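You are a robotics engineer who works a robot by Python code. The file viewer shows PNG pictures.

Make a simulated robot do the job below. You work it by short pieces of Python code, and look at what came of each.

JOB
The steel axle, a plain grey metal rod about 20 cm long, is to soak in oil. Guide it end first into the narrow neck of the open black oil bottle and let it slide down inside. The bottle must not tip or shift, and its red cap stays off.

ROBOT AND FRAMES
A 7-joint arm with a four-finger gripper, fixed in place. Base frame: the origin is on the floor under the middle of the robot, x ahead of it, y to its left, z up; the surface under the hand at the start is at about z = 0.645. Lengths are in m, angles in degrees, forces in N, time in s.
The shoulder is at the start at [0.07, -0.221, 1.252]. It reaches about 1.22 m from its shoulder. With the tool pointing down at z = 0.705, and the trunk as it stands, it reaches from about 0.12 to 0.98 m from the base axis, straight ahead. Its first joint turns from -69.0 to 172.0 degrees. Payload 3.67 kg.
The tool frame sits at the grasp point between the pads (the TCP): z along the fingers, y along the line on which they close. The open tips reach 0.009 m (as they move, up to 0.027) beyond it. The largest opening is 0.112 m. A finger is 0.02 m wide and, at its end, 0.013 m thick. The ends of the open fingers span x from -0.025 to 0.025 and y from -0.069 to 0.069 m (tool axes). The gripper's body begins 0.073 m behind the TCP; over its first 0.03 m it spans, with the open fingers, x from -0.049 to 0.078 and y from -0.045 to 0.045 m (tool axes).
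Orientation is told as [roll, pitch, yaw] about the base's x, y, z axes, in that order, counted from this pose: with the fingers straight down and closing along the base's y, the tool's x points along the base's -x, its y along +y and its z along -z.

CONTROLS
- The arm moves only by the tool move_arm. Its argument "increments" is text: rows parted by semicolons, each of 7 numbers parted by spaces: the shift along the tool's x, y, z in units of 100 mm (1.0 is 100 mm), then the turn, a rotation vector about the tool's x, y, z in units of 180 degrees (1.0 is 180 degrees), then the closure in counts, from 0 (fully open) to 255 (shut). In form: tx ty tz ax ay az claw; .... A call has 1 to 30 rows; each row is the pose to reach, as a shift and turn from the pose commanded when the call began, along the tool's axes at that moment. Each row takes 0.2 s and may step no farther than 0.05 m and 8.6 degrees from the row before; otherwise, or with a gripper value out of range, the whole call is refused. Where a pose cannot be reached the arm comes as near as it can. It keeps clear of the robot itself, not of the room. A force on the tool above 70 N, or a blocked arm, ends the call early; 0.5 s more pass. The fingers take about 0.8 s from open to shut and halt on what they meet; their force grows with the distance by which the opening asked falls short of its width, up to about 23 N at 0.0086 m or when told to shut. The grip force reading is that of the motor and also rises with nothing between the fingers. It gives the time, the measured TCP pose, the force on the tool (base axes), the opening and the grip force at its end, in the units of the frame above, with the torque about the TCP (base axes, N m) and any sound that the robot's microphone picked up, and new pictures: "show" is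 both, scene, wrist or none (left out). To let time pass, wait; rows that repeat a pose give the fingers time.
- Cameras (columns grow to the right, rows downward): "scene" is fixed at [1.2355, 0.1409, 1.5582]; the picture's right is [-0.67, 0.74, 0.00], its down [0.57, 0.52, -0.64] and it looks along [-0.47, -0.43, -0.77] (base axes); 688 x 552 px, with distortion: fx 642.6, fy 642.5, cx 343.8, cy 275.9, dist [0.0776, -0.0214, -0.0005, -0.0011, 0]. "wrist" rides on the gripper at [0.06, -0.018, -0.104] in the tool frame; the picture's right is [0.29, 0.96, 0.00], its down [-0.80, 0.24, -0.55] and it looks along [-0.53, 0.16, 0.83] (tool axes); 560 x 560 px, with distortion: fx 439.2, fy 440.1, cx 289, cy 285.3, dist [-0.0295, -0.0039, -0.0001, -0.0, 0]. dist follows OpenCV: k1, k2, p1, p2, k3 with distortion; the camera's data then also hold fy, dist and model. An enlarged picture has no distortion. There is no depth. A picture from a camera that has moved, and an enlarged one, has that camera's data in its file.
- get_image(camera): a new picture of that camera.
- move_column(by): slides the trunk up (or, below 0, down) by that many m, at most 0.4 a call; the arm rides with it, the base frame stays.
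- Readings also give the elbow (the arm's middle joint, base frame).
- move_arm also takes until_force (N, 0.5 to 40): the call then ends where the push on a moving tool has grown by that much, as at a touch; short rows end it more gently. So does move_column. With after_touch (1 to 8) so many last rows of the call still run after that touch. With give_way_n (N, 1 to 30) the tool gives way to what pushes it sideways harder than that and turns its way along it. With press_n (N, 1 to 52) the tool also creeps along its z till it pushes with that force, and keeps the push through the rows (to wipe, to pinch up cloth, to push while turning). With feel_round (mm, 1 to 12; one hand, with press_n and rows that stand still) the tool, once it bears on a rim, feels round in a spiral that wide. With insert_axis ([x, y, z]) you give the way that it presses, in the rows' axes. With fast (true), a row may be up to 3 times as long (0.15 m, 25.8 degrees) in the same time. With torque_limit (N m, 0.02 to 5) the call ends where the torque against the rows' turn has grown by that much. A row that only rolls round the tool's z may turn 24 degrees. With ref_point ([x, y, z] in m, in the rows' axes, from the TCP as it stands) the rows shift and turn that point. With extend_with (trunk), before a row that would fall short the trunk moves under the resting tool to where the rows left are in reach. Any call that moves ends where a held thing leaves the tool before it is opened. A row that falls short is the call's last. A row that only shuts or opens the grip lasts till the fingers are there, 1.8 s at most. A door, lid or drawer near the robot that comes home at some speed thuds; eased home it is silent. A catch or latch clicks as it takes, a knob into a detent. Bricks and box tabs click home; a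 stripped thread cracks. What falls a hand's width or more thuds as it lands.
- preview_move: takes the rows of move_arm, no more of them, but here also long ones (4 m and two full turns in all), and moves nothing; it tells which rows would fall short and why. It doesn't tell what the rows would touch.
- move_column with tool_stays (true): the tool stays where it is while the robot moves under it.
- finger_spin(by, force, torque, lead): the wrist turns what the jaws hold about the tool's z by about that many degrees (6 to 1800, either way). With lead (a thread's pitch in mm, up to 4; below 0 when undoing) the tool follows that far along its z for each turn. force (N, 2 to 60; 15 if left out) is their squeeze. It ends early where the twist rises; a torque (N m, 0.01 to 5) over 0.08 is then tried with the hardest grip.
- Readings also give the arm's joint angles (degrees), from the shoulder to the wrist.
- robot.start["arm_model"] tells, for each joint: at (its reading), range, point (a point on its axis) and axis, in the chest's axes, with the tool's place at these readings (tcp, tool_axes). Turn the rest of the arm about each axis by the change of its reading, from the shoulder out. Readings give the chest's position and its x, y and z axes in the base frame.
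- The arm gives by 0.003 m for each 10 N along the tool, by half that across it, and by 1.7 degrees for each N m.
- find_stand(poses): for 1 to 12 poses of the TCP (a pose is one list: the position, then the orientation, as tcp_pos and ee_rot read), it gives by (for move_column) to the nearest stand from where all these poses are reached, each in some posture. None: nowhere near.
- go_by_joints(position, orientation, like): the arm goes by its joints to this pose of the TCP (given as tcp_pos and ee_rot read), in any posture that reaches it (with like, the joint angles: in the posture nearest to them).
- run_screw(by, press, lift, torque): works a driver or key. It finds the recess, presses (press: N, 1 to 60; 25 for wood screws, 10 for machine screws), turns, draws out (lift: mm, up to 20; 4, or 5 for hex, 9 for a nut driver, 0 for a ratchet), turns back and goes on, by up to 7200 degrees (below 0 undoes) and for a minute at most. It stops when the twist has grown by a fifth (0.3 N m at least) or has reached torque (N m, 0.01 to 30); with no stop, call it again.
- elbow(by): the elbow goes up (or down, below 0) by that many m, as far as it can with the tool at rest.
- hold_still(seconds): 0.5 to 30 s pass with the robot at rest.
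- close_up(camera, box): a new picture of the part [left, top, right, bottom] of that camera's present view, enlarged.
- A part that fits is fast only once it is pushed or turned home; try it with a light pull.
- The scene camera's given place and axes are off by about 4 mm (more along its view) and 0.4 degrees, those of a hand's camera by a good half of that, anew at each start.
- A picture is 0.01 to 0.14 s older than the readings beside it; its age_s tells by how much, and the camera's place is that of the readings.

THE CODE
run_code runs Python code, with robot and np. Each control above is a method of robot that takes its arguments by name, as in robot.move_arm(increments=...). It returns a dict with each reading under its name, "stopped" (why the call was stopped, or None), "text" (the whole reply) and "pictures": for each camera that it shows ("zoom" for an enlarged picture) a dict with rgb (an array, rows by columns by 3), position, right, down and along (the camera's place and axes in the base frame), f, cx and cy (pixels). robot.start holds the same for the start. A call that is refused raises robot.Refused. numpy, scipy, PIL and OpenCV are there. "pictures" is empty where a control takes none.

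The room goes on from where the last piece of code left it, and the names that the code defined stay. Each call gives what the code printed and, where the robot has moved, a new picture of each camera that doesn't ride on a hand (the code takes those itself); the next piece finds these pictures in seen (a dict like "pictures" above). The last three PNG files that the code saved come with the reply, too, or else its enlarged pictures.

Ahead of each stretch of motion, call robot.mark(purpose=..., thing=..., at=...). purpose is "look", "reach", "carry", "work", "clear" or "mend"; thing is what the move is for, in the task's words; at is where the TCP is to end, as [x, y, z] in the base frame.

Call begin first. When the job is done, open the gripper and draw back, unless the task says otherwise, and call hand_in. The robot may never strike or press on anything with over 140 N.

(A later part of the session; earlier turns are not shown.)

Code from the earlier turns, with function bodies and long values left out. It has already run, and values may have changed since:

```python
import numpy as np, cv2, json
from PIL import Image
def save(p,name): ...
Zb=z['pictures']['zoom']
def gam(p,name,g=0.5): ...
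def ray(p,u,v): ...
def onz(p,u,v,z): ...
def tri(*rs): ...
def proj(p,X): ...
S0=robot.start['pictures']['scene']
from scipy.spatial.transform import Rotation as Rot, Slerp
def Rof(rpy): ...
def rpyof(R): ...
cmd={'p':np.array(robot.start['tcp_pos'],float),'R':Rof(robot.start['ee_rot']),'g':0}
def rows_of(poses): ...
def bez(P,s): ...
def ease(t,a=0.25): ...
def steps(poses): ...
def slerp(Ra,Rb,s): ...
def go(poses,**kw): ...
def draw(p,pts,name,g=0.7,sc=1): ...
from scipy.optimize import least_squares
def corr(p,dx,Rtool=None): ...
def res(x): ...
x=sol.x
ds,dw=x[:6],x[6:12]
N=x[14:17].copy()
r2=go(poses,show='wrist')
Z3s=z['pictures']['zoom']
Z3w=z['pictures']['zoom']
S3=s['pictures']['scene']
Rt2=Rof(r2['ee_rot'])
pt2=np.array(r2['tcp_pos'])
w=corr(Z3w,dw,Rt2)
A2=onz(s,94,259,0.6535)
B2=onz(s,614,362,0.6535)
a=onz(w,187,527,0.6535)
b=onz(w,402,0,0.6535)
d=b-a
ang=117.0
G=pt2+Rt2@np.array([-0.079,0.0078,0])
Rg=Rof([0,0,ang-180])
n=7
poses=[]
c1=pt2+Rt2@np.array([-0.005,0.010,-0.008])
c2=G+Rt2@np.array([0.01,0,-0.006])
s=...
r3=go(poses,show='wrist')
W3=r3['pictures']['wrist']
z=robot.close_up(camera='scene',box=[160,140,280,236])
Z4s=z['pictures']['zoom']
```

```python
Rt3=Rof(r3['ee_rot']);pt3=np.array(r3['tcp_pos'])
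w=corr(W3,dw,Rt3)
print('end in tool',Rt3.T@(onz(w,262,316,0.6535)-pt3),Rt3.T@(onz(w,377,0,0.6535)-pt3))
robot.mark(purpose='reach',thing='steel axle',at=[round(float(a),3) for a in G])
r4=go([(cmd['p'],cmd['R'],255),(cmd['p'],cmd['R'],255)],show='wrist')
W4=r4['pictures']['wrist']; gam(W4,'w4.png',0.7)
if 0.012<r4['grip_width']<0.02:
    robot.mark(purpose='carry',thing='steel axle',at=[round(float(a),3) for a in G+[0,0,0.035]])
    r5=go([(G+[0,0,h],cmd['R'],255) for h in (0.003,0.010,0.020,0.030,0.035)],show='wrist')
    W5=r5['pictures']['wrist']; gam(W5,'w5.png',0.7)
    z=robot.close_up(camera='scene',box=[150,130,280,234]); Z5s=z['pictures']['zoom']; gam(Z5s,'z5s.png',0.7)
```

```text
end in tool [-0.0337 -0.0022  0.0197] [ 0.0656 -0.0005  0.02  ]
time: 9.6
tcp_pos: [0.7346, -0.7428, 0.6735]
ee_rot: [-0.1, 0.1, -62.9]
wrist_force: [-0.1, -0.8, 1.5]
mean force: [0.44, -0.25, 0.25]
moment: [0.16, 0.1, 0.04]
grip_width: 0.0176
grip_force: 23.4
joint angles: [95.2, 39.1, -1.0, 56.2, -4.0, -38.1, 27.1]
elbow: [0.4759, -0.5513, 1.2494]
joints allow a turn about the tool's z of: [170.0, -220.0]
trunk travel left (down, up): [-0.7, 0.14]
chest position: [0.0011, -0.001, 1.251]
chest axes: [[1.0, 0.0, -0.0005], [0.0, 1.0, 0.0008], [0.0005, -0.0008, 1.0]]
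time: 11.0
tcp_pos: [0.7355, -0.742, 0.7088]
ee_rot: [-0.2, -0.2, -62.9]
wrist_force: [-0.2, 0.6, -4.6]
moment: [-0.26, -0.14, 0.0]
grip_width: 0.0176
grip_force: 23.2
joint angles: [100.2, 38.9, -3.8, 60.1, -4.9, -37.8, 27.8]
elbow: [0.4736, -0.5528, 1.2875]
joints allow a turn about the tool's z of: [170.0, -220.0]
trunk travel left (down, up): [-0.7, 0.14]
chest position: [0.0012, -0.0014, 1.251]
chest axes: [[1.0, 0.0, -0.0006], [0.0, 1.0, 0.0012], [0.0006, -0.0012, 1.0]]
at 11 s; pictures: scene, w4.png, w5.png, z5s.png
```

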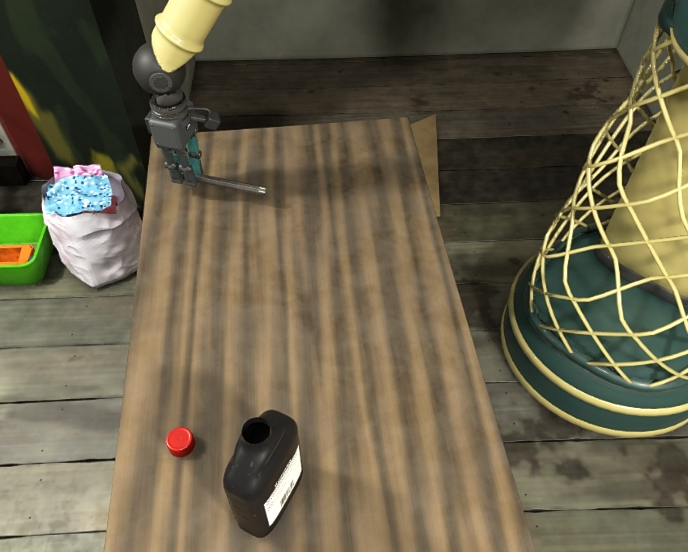

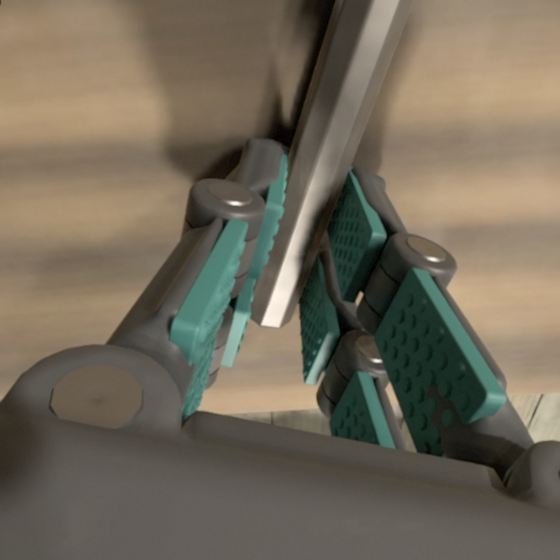

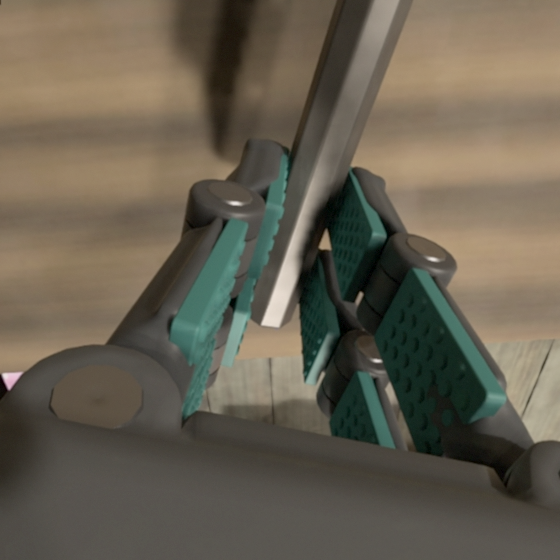

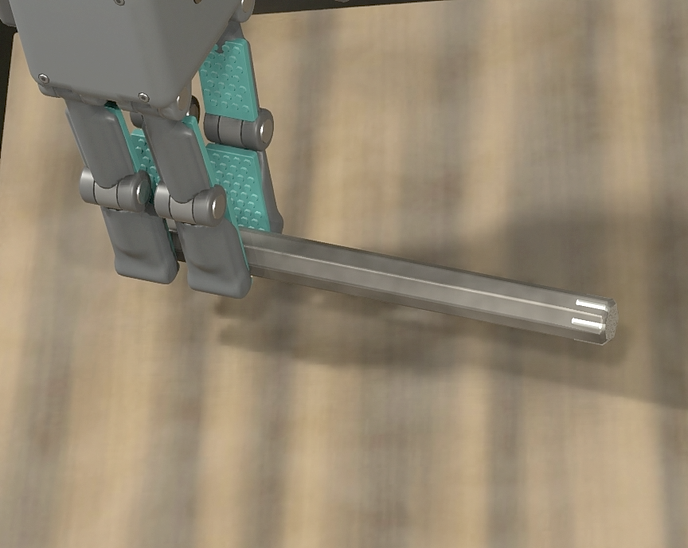

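```python
Rt5=Rof(r5['ee_rot']);pt5=np.array(r5['tcp_pos'])
s=corr(Z5s,ds)
o,d=ray(s,609,321); ot=Rt5.T@(o-pt5);dt=Rt5.T@d
print('tip in tool (y=0):',ot-dt*ot[1]/dt[1],' (z=.02):',ot+dt*(0.02-ot[2])/dt[2])
tipT=np.array([0.164,0,0.020])
yf=-35; Rf=Rof([0,-90,yf])
tip_goal=N+[0,0,0.03]
Pf=tip_goal-Rf@tipT
cmd['p'],cmd['R']=pt5.copy(),Rt5.copy()
n=30;poses=[]
for i in range(1,n+1):
    s=ease(i/n,0.22)
    p=bez([cmd['p'],cmd['p']+[0.03,0.06,0.22],Pf+[-0.09,-0.17,0.05],Pf],s)
    sr=ease(min(1,i/(n-3)),0.25)
    R=slerp(cmd['R'],Rf,sr)
    poses.append((p,R,255))
    t=p+R@tipT
    print(i,p,'tip',t,'dist %.3f'%np.linalg.norm((t-N)[:2]),np.round(np.degrees(np.arcsin(-R[2,0])),0))
print(steps(poses)); print(robot.preview_move(increments=rows_of(poses))['text'])
```

```text
tip in tool (y=0): [0.1652 0.     0.019 ]  (z=.02): [ 0.1648 -0.001   0.02  ]
1 [ 0.7358 -0.7414  0.7109] tip [ 0.6609 -0.5957  0.6894] dist 0.586 1.0
2 [ 0.7367 -0.7395  0.7173] tip [ 0.6615 -0.5944  0.6931] dist 0.585 1.0
3 [ 0.7385 -0.736   0.7279] tip [ 0.6628 -0.592   0.6991] dist 0.582 3.0
4 [ 0.7414 -0.7303  0.7426] tip [ 0.6651 -0.5881  0.7074] dist 0.578 5.0
5 [ 0.7457 -0.7218  0.7612] tip [ 0.669  -0.582   0.7178] dist 0.571 8.0
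6 [ 0.7519 -0.7096  0.7835] tip [ 0.6751 -0.5733  0.7303] dist 0.560 12.0
7 [ 0.7603 -0.693   0.8089] tip [ 0.684  -0.5614  0.7444] dist 0.545 16.0
8 [ 0.7703 -0.6735  0.8342] tip [ 0.695  -0.5475  0.7582] dist 0.528 20.0
9 [ 0.7814 -0.6518  0.8585] tip [ 0.708  -0.5321  0.7715] dist 0.507 25.0
10 [ 0.7935 -0.6281  0.8819] tip [ 0.7226 -0.5152  0.7844] dist 0.485 29.0
11 [ 0.8065 -0.6027  0.9042] tip [ 0.7388 -0.4971  0.7967] dist 0.461 34.0
12 [ 0.8203 -0.5758  0.9254] tip [ 0.7565 -0.478   0.8085] dist 0.435 38.0
13 [ 0.8348 -0.5476  0.9453] tip [ 0.7754 -0.4581  0.8197] dist 0.407 43.0
14 [ 0.8499 -0.5183  0.9639] tip [ 0.7955 -0.4375  0.8304] dist 0.379 47.0
15 [ 0.8654 -0.4882  0.9811] tip [ 0.8166 -0.4164  0.8405] dist 0.349 51.0
16 [ 0.8812 -0.4575  0.9969] tip [ 0.8385 -0.395   0.8499] dist 0.318 56.0
17 [ 0.8972 -0.4264  1.011 ] tip [ 0.8612 -0.3735  0.8587] dist 0.287 60.0
18 [ 0.9134 -0.3951  1.0236] tip [ 0.8843 -0.352   0.8667] dist 0.255 65.0
19 [ 0.9295 -0.364   1.0344] tip [ 0.9079 -0.3306  0.874 ] dist 0.224 69.0
20 [ 0.9455 -0.3331  1.0434] tip [ 0.9316 -0.3096  0.8804] dist 0.192 74.0
21 [ 0.9612 -0.3028  1.0505] tip [ 0.9551 -0.2887  0.886 ] dist 0.161 78.0
22 [ 0.9765 -0.2733  1.0556] tip [ 0.9772 -0.2672  0.8905] dist 0.131 82.0
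23 [ 0.9914 -0.2448  1.0587] tip [ 0.9976 -0.2451  0.8936] dist 0.101 85.0
24 [ 1.0053 -0.2183  1.0597] tip [ 1.0159 -0.2235  0.8949] dist 0.073 87.0
25 [ 1.0166 -0.1966  1.0588] tip [ 1.0305 -0.2053  0.8944] dist 0.049 89.0
26 [ 1.0255 -0.1797  1.057 ] tip [ 1.0413 -0.1905  0.8928] dist 0.031 90.0
27 [ 1.0321 -0.1672  1.0548] tip [ 1.0485 -0.1787  0.8908] dist 0.017 90.0
28 [ 1.0367 -0.1585  1.0528] tip [ 1.0531 -0.17    0.8888] dist 0.008 90.0
29 [ 1.0393 -0.1535  1.0514] tip [ 1.0557 -0.165   0.8874] dist 0.002 90.0
30 [ 1.0402 -0.1518  1.0509] tip [ 1.0566 -0.1633  0.8869] dist 0.000 90.0
(np.float64(0.03799576083184092), np.float64(4.601987775236102))
every row is in reach
at 11 s; pictures: scene
```

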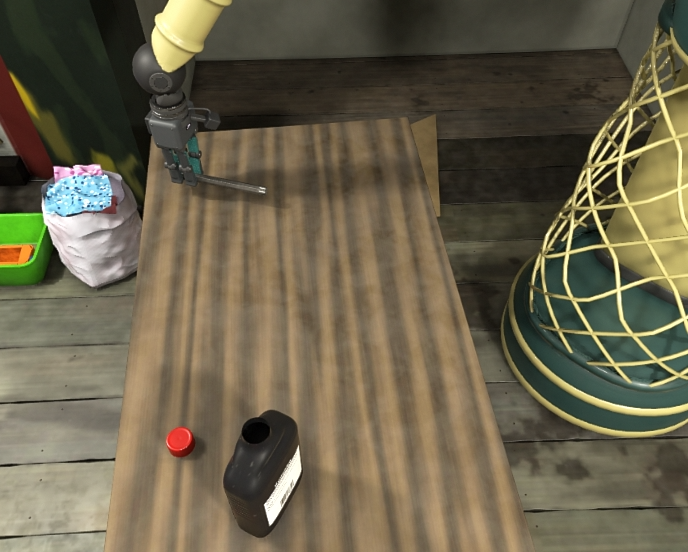

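```python
robot.mark(purpose='carry',thing='steel axle',at=[round(float(a),3) for a in Pf])
r6=go(poses,show='wrist')
W6=r6['pictures']['wrist']; gam(W6,'w6.png',0.7)
z=robot.close_up(camera='scene',box=[205,390,315,478]); Z6n=z['pictures']['zoom']; gam(Z6n,'z6n.png',0.55)
z=robot.close_up(camera='scene',box=[130,270,370,462]); Z6s=z['pictures']['zoom']; gam(Z6s,'z6s.png',0.7)
```

```text
time: 18.5
tcp_pos: [1.0393, -0.1531, 1.0526]
ee_rot: [27.7, -89.3, -62.8]
wrist_force: [0.1, 0.5, -3.6]
moment: [0.03, 0.1, -0.03]
grip_width: 0.0176
grip_force: 23.0
joint angles: [112.9, -10.1, 9.2, 75.7, 52.6, 68.7, -31.3]
elbow: [0.5541, -0.1212, 1.4158]
joints allow a turn about the tool's z of: [280.0, -150.0]
trunk travel left (down, up): [-0.7, 0.14]
chest position: [0.001, -0.0009, 1.249]
chest axes: [[1.0, 0.0001, -0.0004], [-0.0001, 1.0, 0.0003], [0.0004, -0.0003, 1.0]]
at 19 s; pictures: scene, w6.png, z6n.png, z6s.png
```

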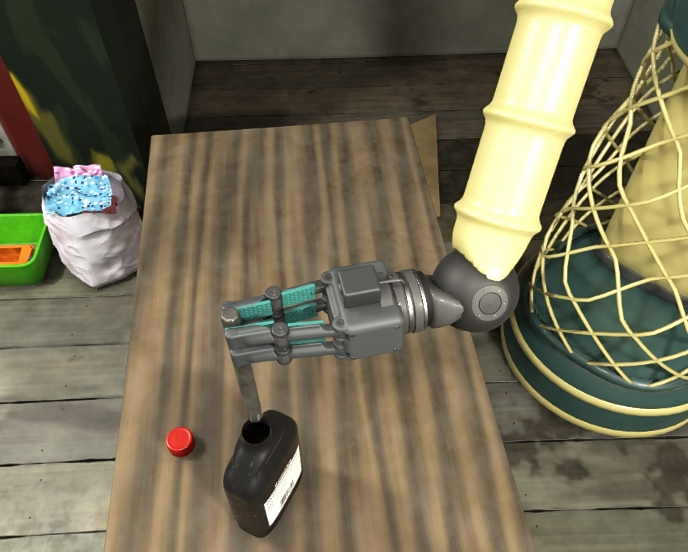

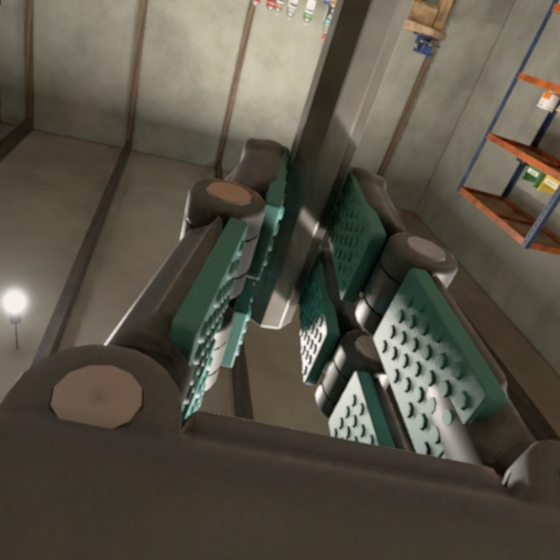

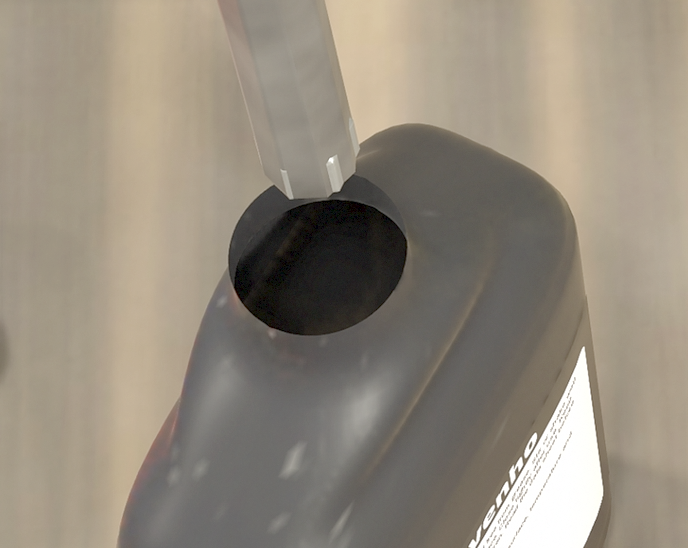

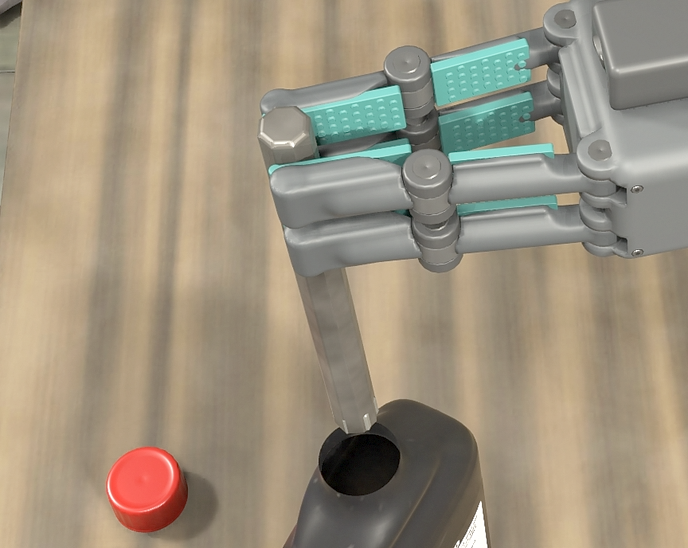

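```python
Rt6=Rof(r6['ee_rot']);pt6=np.array(r6['tcp_pos'])
tip=pt6+Rt6@np.array([0.1648,0,0.020]); top=pt6+Rt6@np.array([-0.0337,0,0.020])
print('tip',tip,'top',top,'axis',Rt6[:,0],'N',N)
def circ(c,r,n=24,ax=np.array([0,0,1.])):
    e1=np.cross(ax,[1,0,0]);e1/=np.linalg.norm(e1);e2=np.cross(ax,e1)
    return [c+r*(np.cos(t)*e1+np.sin(t)*e2) for t in np.linspace(0,2*np.pi,n,endpoint=False)]
z=robot.close_up(camera='scene',box=[220,395,290,451]); Z6t=z['pictures']['zoom']
z=robot.close_up(camera='scene',box=[200,290,270,346]); Z6u=z['pictures']['zoom']
pts=circ(tip,0.0092)+circ(top,0.0092)+circ(N,0.0165)+[tip,top,N]
draw(corr(Z6t,ds),pts,'o1.png',0.55); draw(corr(Z6u,ds),pts,'o2.png',0.7)
print(proj(corr(Z6t,ds),tip),proj(corr(Z6u,ds),top),Z6t['f'])
```

```text
tip [ 1.0547 -0.1628  0.8876] top [ 1.0559 -0.165   1.0861] axis [-0.0056  0.0109 -0.9999] N [ 1.0566 -0.1633  0.8569]
[[339.8948 219.8552]] [[286.3871 236.122 ]] 6334.0
at 19 s; pictures: o1.png, o2.png
```

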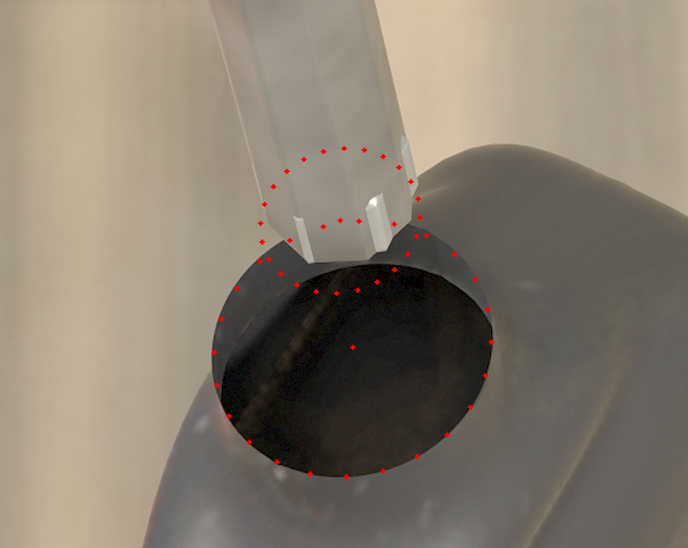

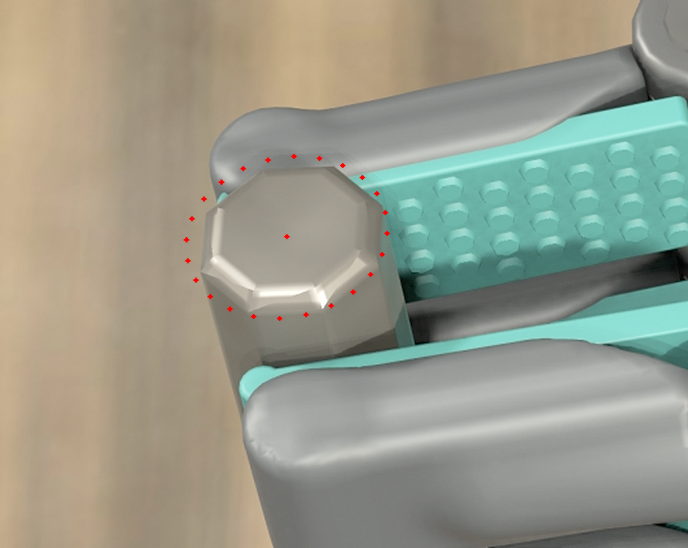

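```python
def res2(y):
    r=[res(y[:23])]; ds_=y[:6]; tp=y[23:26]; up=y[26:29]
    r.append((Rt6.T@(tp-pt6)-[0.1648-0.0012,0,0.020])/[0.001,0.0012,0.0018])
    r.append((Rt6.T@(up-pt6)-[-0.0337,0,0.020])/[0.001,0.0007,0.001])
    r.append((proj(corr(Z6t,ds_),tp)[0]-[341,198])/4)
    r.append((proj(corr(Z6u,ds_),up)[0]-[294,231])/3)
    r.append([(y[22]-0.6535)/0.001])
    return np.concatenate([np.ravel(a) for a in r])
sol2=least_squares(res2,np.r_[x,tip,top],x_scale=0.001); y=sol2.x
Cv=np.linalg.inv(sol2.jac.T@sol2.jac)
ds2,dw2,N2,tip2,top2=y[:6],y[6:12],y[14:17],y[23:26],y[26:29]
J=np.zeros((3,29));J[:,14:17]=np.eye(3);J[:,23:26]=-np.eye(3)
print('N',N2,'tip',tip2,'top',top2); print('N-tip',N2-tip2,np.sqrt(np.diag(J@Cv@J.T)))
print(np.round(sol2.fun,1))
ax=(tip2-top2)/np.linalg.norm(tip2-top2);print('axis',ax)
```

```text
N [ 1.0573 -0.1631  0.8565] tip [ 1.0541 -0.1635  0.8891] top [ 1.0557 -0.1647  1.0859]
N-tip [ 0.0032  0.0004 -0.0327] [0.0007 0.0009 0.0017]
[ 1.1  0.4 -0.2  1.  -0.6  0.6  0.9 -1.6 -0.3  0.6 -0.3  0.1  0.1  0.1  0.2  0.1 -0.2 -0.5  0.  -0.2 -0.6 -0.2  0.1  0.4  0.1 -0.3  0.3 -0.1 -0.7
 -0.   0.4  0.2 -0.1 -0.1 -0.  -0.5  0.2  0.3  0.1  0.1  0.2  0.2 -0.2 -0.3 -0.7 -0.1  0.2  0.2 -0.2  0.   0.3 -0.1 -0.1 -0.2]
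axis [-0.0081  0.0063 -0.9999]
at 19 s; pictures: none, as the robot has not moved
```

```python
tipT2=Rt6.T@(tip2-pt6); axT=Rt6.T@ax
v=np.cross(ax,[0,0,-1.]); Rv=Rot.from_rotvec(v).as_matrix()@Rt6
goal=N2+[0,0,0.005]; Pe=goal-Rv@tipT2
cmd['p'],cmd['R']=pt6.copy(),Rt6.copy()
n=5;poses=[]
for i in range(1,n+1):
    s=ease(i/n,0.4); sr=min(1,s*1.5)
    R=slerp(cmd['R'],Rv,sr); t=tip2+(goal-tip2)*[sr,sr,s]
    poses.append((t-R@tipT2,R,255))
robot.mark(purpose='carry',thing='steel axle',at=[round(float(a),3) for a in Pe])
r7=go(poses,until_force=2.5)
Rt7=Rof(r7['ee_rot']);pt7=np.array(r7['tcp_pos'])
t7=pt7+Rt7@tipT2; print('tip',t7,'off',t7-N2,'axis',Rt7@axT)
z=robot.close_up(camera='scene',box=[220,395,290,451]); Z7t=z['pictures']['zoom']
draw(corr(Z7t,ds2),circ(t7,0.009)+circ(N2,0.0165)+[t7,N2],'o3.png',0.55)
```

```text
time: 20.3
tcp_pos: [1.0408, -0.1516, 1.0244]
ee_rot: [-179.6, -89.6, 144.5]
wrist_force: [-0.9, 0.5, -3.9]
moment: [0.07, 0.12, 0.01]
grip_width: 0.0176
grip_force: 22.6
joint angles: [109.9, -10.7, 8.3, 73.7, 51.9, 69.9, -30.4]
elbow: [0.5612, -0.1196, 1.3884]
joints allow a turn about the tool's z of: [280.0, -150.0]
trunk travel left (down, up): [-0.7, 0.14]
chest position: [0.0011, -0.0009, 1.249]
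chest axes: [[1.0, 0.0, -0.0005], [0.0, 1.0, 0.0003], [0.0005, -0.0003, 1.0]]
tip [ 1.0575 -0.1644  0.8613] off [ 0.0002 -0.0014  0.0048] axis [ 0.0031 -0.0086 -1.    ]
at 20 s; pictures: scene, o3.png
```

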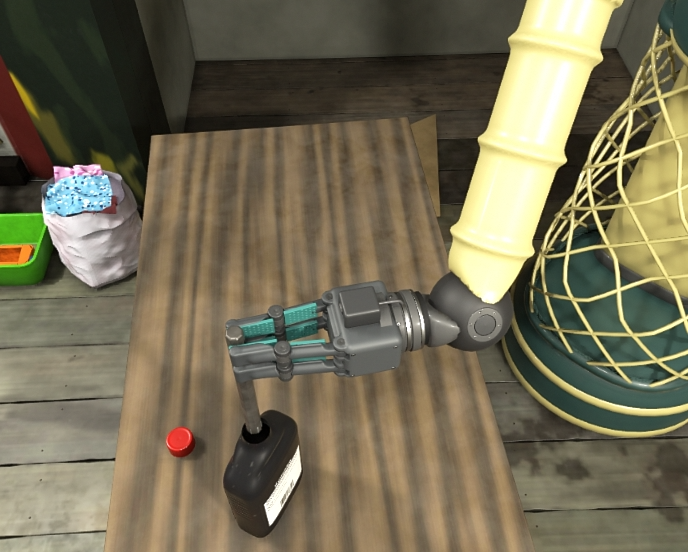

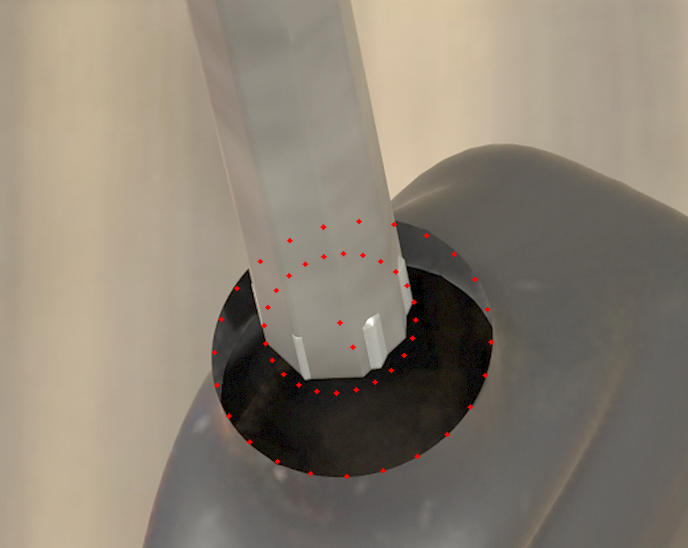

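```python
cmd['p'],cmd['R']=pt7.copy(),Rt7.copy()
Pd=np.array([pt7[0],pt7[1]+0.001,0.889])
n=27;poses=[]
for i in range(1,n+1):
    s=i/n; sr=min(1,i/2)
    poses.append((pt7+(Pd-pt7)*[sr,sr,s],Rt7,255))
robot.mark(purpose='work',thing='steel axle',at=[round(float(a),3) for a in Pd])
r8=go(poses,until_force=2.0,show='wrist')
Rt8=Rof(r8['ee_rot']);pt8=np.array(r8['tcp_pos'])
t8=pt8+Rt8@tipT2; a8=Rt8@axT; print('tip',t8,'axis',a8,'at neck',t8+a8*(N2[2]-t8[2])/a8[2]-N2)
W8=r8['pictures']['wrist']; gam(W8,'w8.png',0.6)
z=robot.close_up(camera='scene',box=[190,370,400,540]); Z8=z['pictures']['zoom']; gam(Z8,'z8.png',0.6)
```

```text
time: 26.5
tcp_pos: [1.0412, -0.1505, 0.8918]
ee_rot: [178.9, -89.6, 146.2]
wrist_force: [-0.4, -1.4, -1.8]
moment: [0.04, 0.02, 0.03]
grip_width: 0.0176
grip_force: 23.0
joint angles: [96.7, -11.2, 6.4, 63.5, 49.9, 71.7, -28.1]
elbow: [0.5788, -0.1161, 1.2714]
joints allow a turn about the tool's z of: [260.0, -150.0]
trunk travel left (down, up): [-0.697, 0.143]
chest position: [0.001, -0.0008, 1.249]
chest axes: [[1.0, 0.0, -0.0004], [0.0, 1.0, 0.0002], [0.0004, -0.0002, 1.0]]
stopped in row 27: the force on the tool changed by as much as was asked; the commanded pose now lies on the row's line, as far along as the tool got
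tip [ 1.0579 -0.1632  0.7287] axis [ 0.0033 -0.0085 -1.    ] at neck [0.0002 0.0009 0.    ]
at 26 s; pictures: scene, w8.png, z8.png
```

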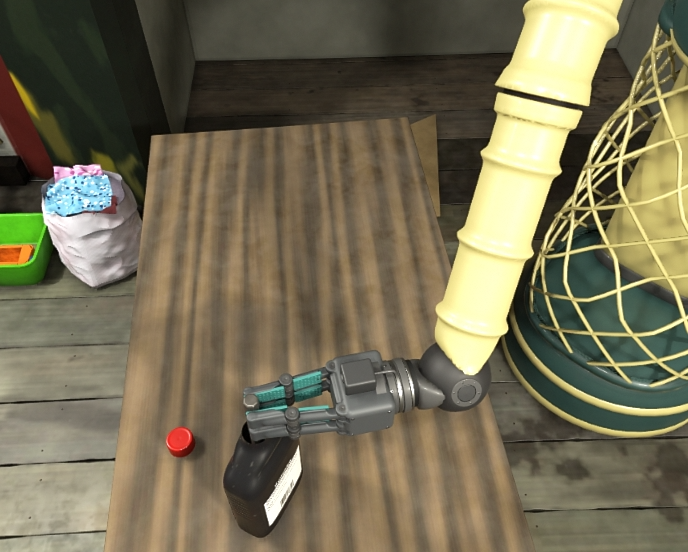

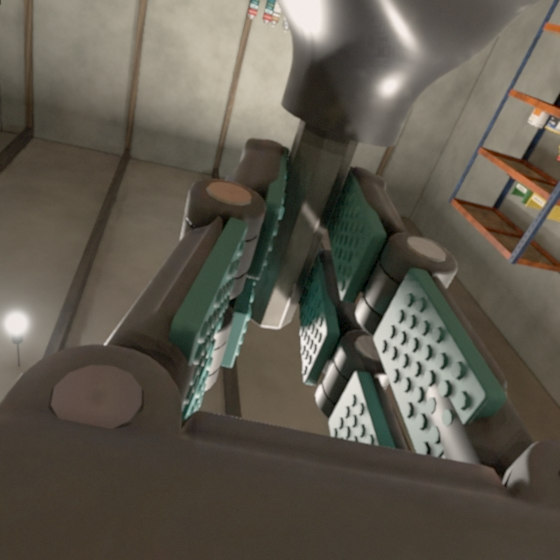

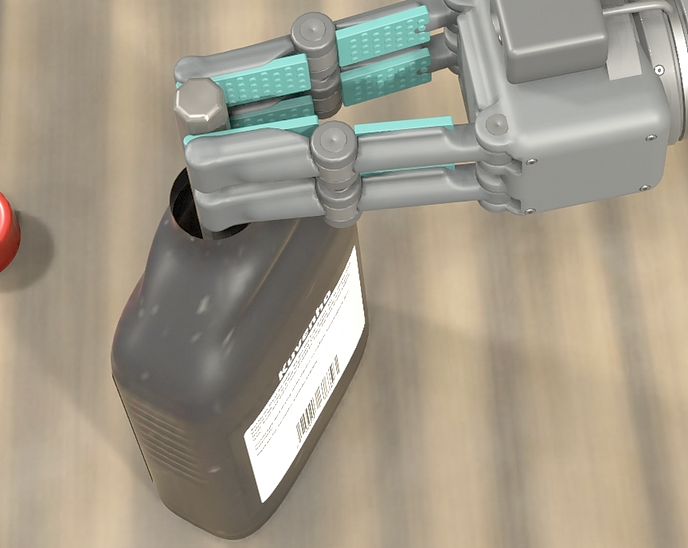

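```python
r=robot.hold_still(seconds=0.5); print(r['text'])
z=robot.close_up(camera='scene',box=[190,400,330,540]); Zb2=z['pictures']['zoom']
d=np.abs(np.asarray(Zb2['rgb']).astype(int)-np.asarray(Zb['rgb']).astype(int)).max(2)
Image.fromarray(np.clip(d*3,0,255).astype(np.uint8)).save('diff.png')
z=robot.close_up(camera='wrist',box=[220,0,460,240]); Z8w=z['pictures']['zoom']
w=corr(Z8w,dw2,Rt8)
draw(w,circ(N2,0.0165),'o4.png',0.55)
```

```text
time: 27.0
tcp_pos: [1.0413, -0.1506, 0.8918]
ee_rot: [178.8, -89.6, 146.3]
wrist_force: [0.7, 0.0, -2.5]
mean force: [-0.43, 0.28, -1.97]
moment: [0.05, 0.07, 0.02]
grip_width: 0.0176
grip_force: 22.9
joint angles: [96.7, -11.2, 6.4, 63.6, 49.9, 71.7, -28.1]
elbow: [0.5802, -0.1167, 1.2724]
trunk travel left (down, up): [-0.697, 0.143]
chest position: [0.001, -0.0008, 1.249]
chest axes: [[1.0, 0.0, -0.0004], [0.0, 1.0, 0.0002], [0.0004, -0.0002, 1.0]]
at 27 s; pictures: scene, diff.png, o4.png
```

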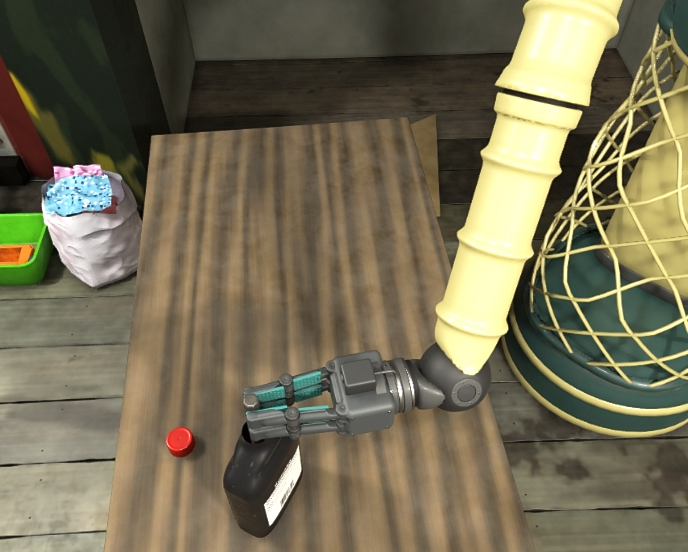

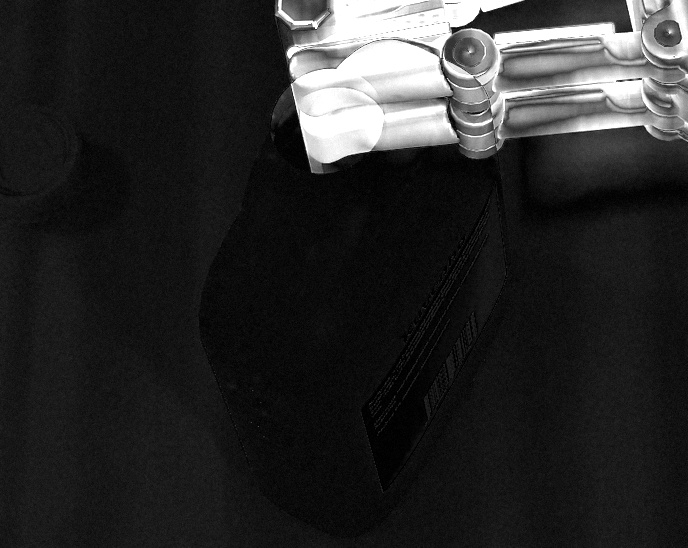

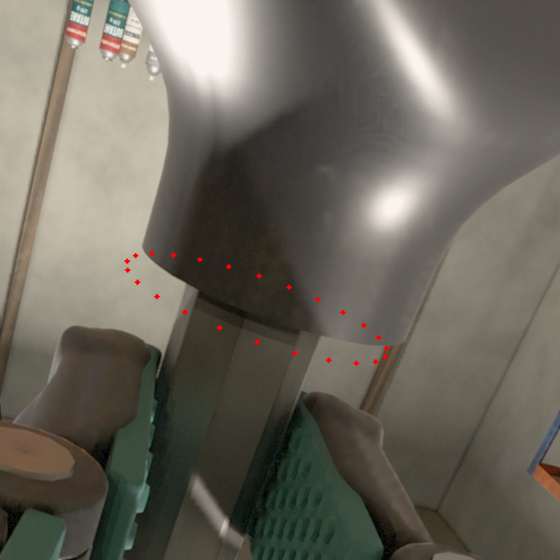

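```python
cmd['p'],cmd['R']=np.array(r['tcp_pos'],float),Rof(r['ee_rot'])
robot.mark(purpose='clear',thing='steel axle',at=[round(float(a),3) for a in cmd['p']])
r9=go([(cmd['p'],cmd['R'],g) for g in (215,200,185,170)],show='wrist')
W9=r9['pictures']['wrist']; gam(W9,'w9.png',0.6)
z=robot.close_up(camera='scene',box=[190,370,400,540]); Z9=z['pictures']['zoom']; gam(Z9,'z9.png',0.6)
```

```text
time: 28.7
tcp_pos: [1.0411, -0.1503, 0.8932]
ee_rot: [171.2, -89.7, 153.8]
wrist_force: [-0.6, 1.3, 0.5]
mean force: [-0.02, -0.01, -0.39]
moment: [0.01, 0.01, -0.01]
grip_width: 0.0368
grip_force: 0.1
joint angles: [96.8, -11.2, 6.4, 63.7, 49.9, 71.7, -28.1]
elbow: [0.5788, -0.1174, 1.2746]
joints allow a turn about the tool's z of: [260.0, -150.0]
trunk travel left (down, up): [-0.697, 0.143]
chest position: [0.0008, -0.0008, 1.249]
chest axes: [[1.0, 0.0, -0.0002], [0.0, 1.0, 0.0002], [0.0002, -0.0002, 1.0]]
at 29 s; pictures: scene, w9.png, z9.png
```

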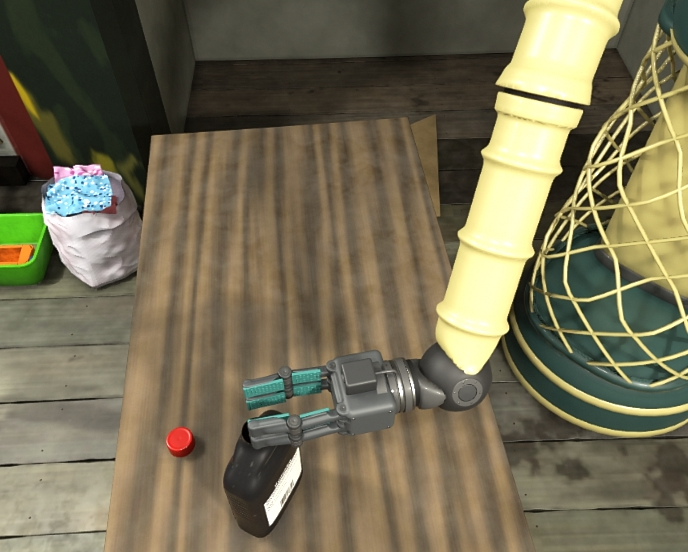

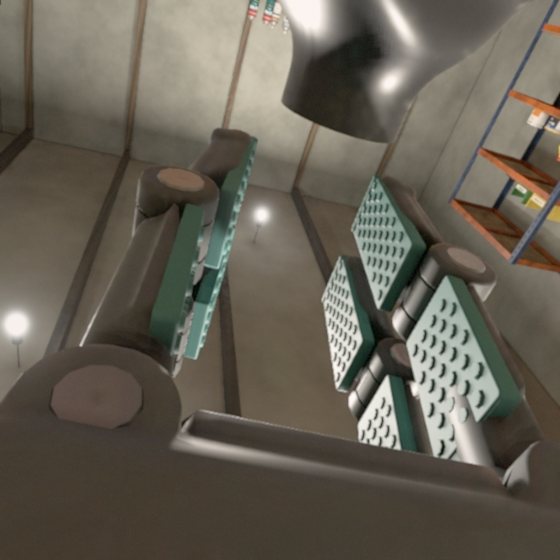

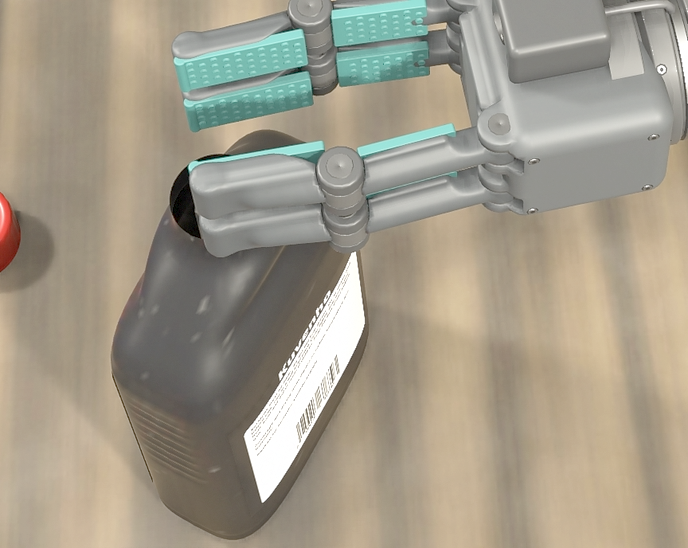

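```python
cmd['p'],cmd['R']=np.array(r9['tcp_pos'],float),Rof(r9['ee_rot'])
zt=cmd['R'][:,2].copy(); zt[2]=0
Pb=cmd['p']-0.13*zt+[0,0,0.09]
n=9;poses=[]
for i in range(1,n+1):
    s=ease(i/n,0.35)
    poses.append((bez([cmd['p'],cmd['p']-0.04*zt+[0,0,0.05],Pb],s),cmd['R'],170*(1-s)))
robot.mark(purpose='clear',thing='steel axle',at=[round(float(a),3) for a in Pb])
r10=go(poses)
z=robot.close_up(camera='scene',box=[190,400,330,540]); Zb3=z['pictures']['zoom']; gam(Zb3,'zb3.png',0.6)
d=np.abs(np.asarray(Zb3['rgb']).astype(int)-np.asarray(Zb['rgb']).astype(int)).max(2)
Image.fromarray(np.clip(d*3,0,255).astype(np.uint8)).save('diff.png')
z=robot.close_up(camera='scene',box=[220,403,290,459]); Zm=z['pictures']['zoom']; gam(Zm,'zm.png',0.45)
```

```text
time: 31.3
tcp_pos: [0.9344, -0.0768, 0.9831]
ee_rot: [178.5, -89.6, 146.7]
wrist_force: [-1.0, 0.6, 0.2]
moment: [-0.01, 0.02, -0.01]
grip_width: 0.11
grip_force: 0.1
joint angles: [110.6, -12.2, 17.1, 86.0, 50.9, 84.1, -26.3]
elbow: [0.5569, -0.1011, 1.3935]
joints allow a turn about the tool's z of: [280.0, -150.0]
trunk travel left (down, up): [-0.697, 0.143]
chest position: [0.0008, -0.0009, 1.2487]
chest axes: [[1.0, 0.0, -0.0003], [0.0, 1.0, 0.0003], [0.0003, -0.0003, 1.0]]
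at 31 s; pictures: scene, zb3.png, diff.png, zm.png
```

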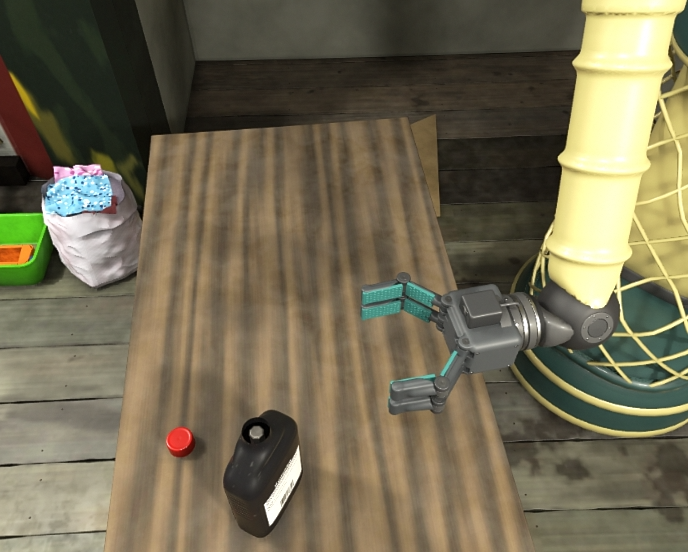

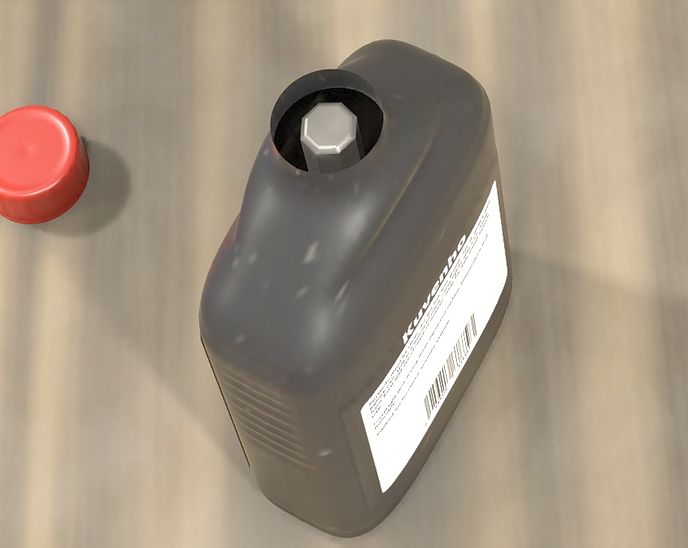

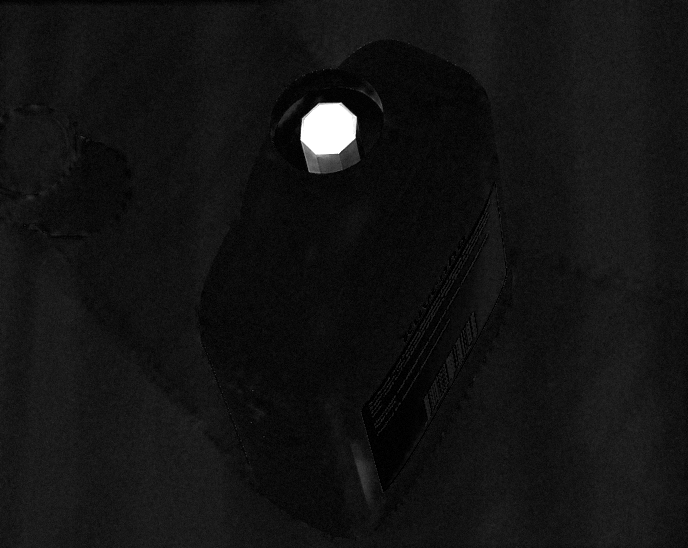

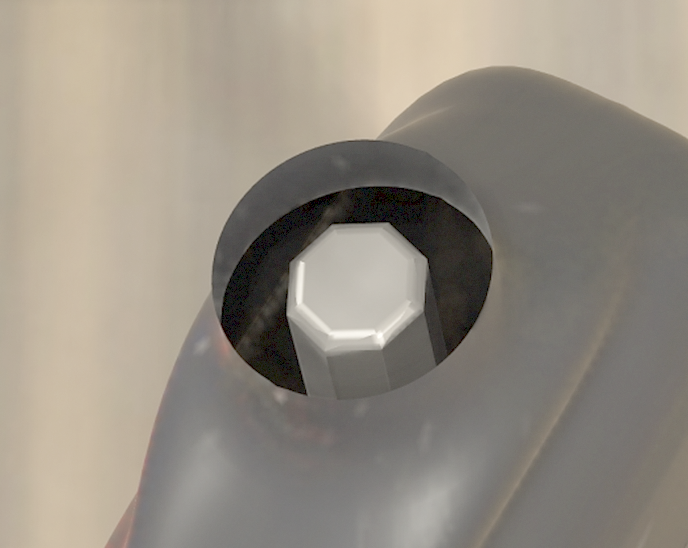

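Request:
hand_in()

```text
Handed in.
```

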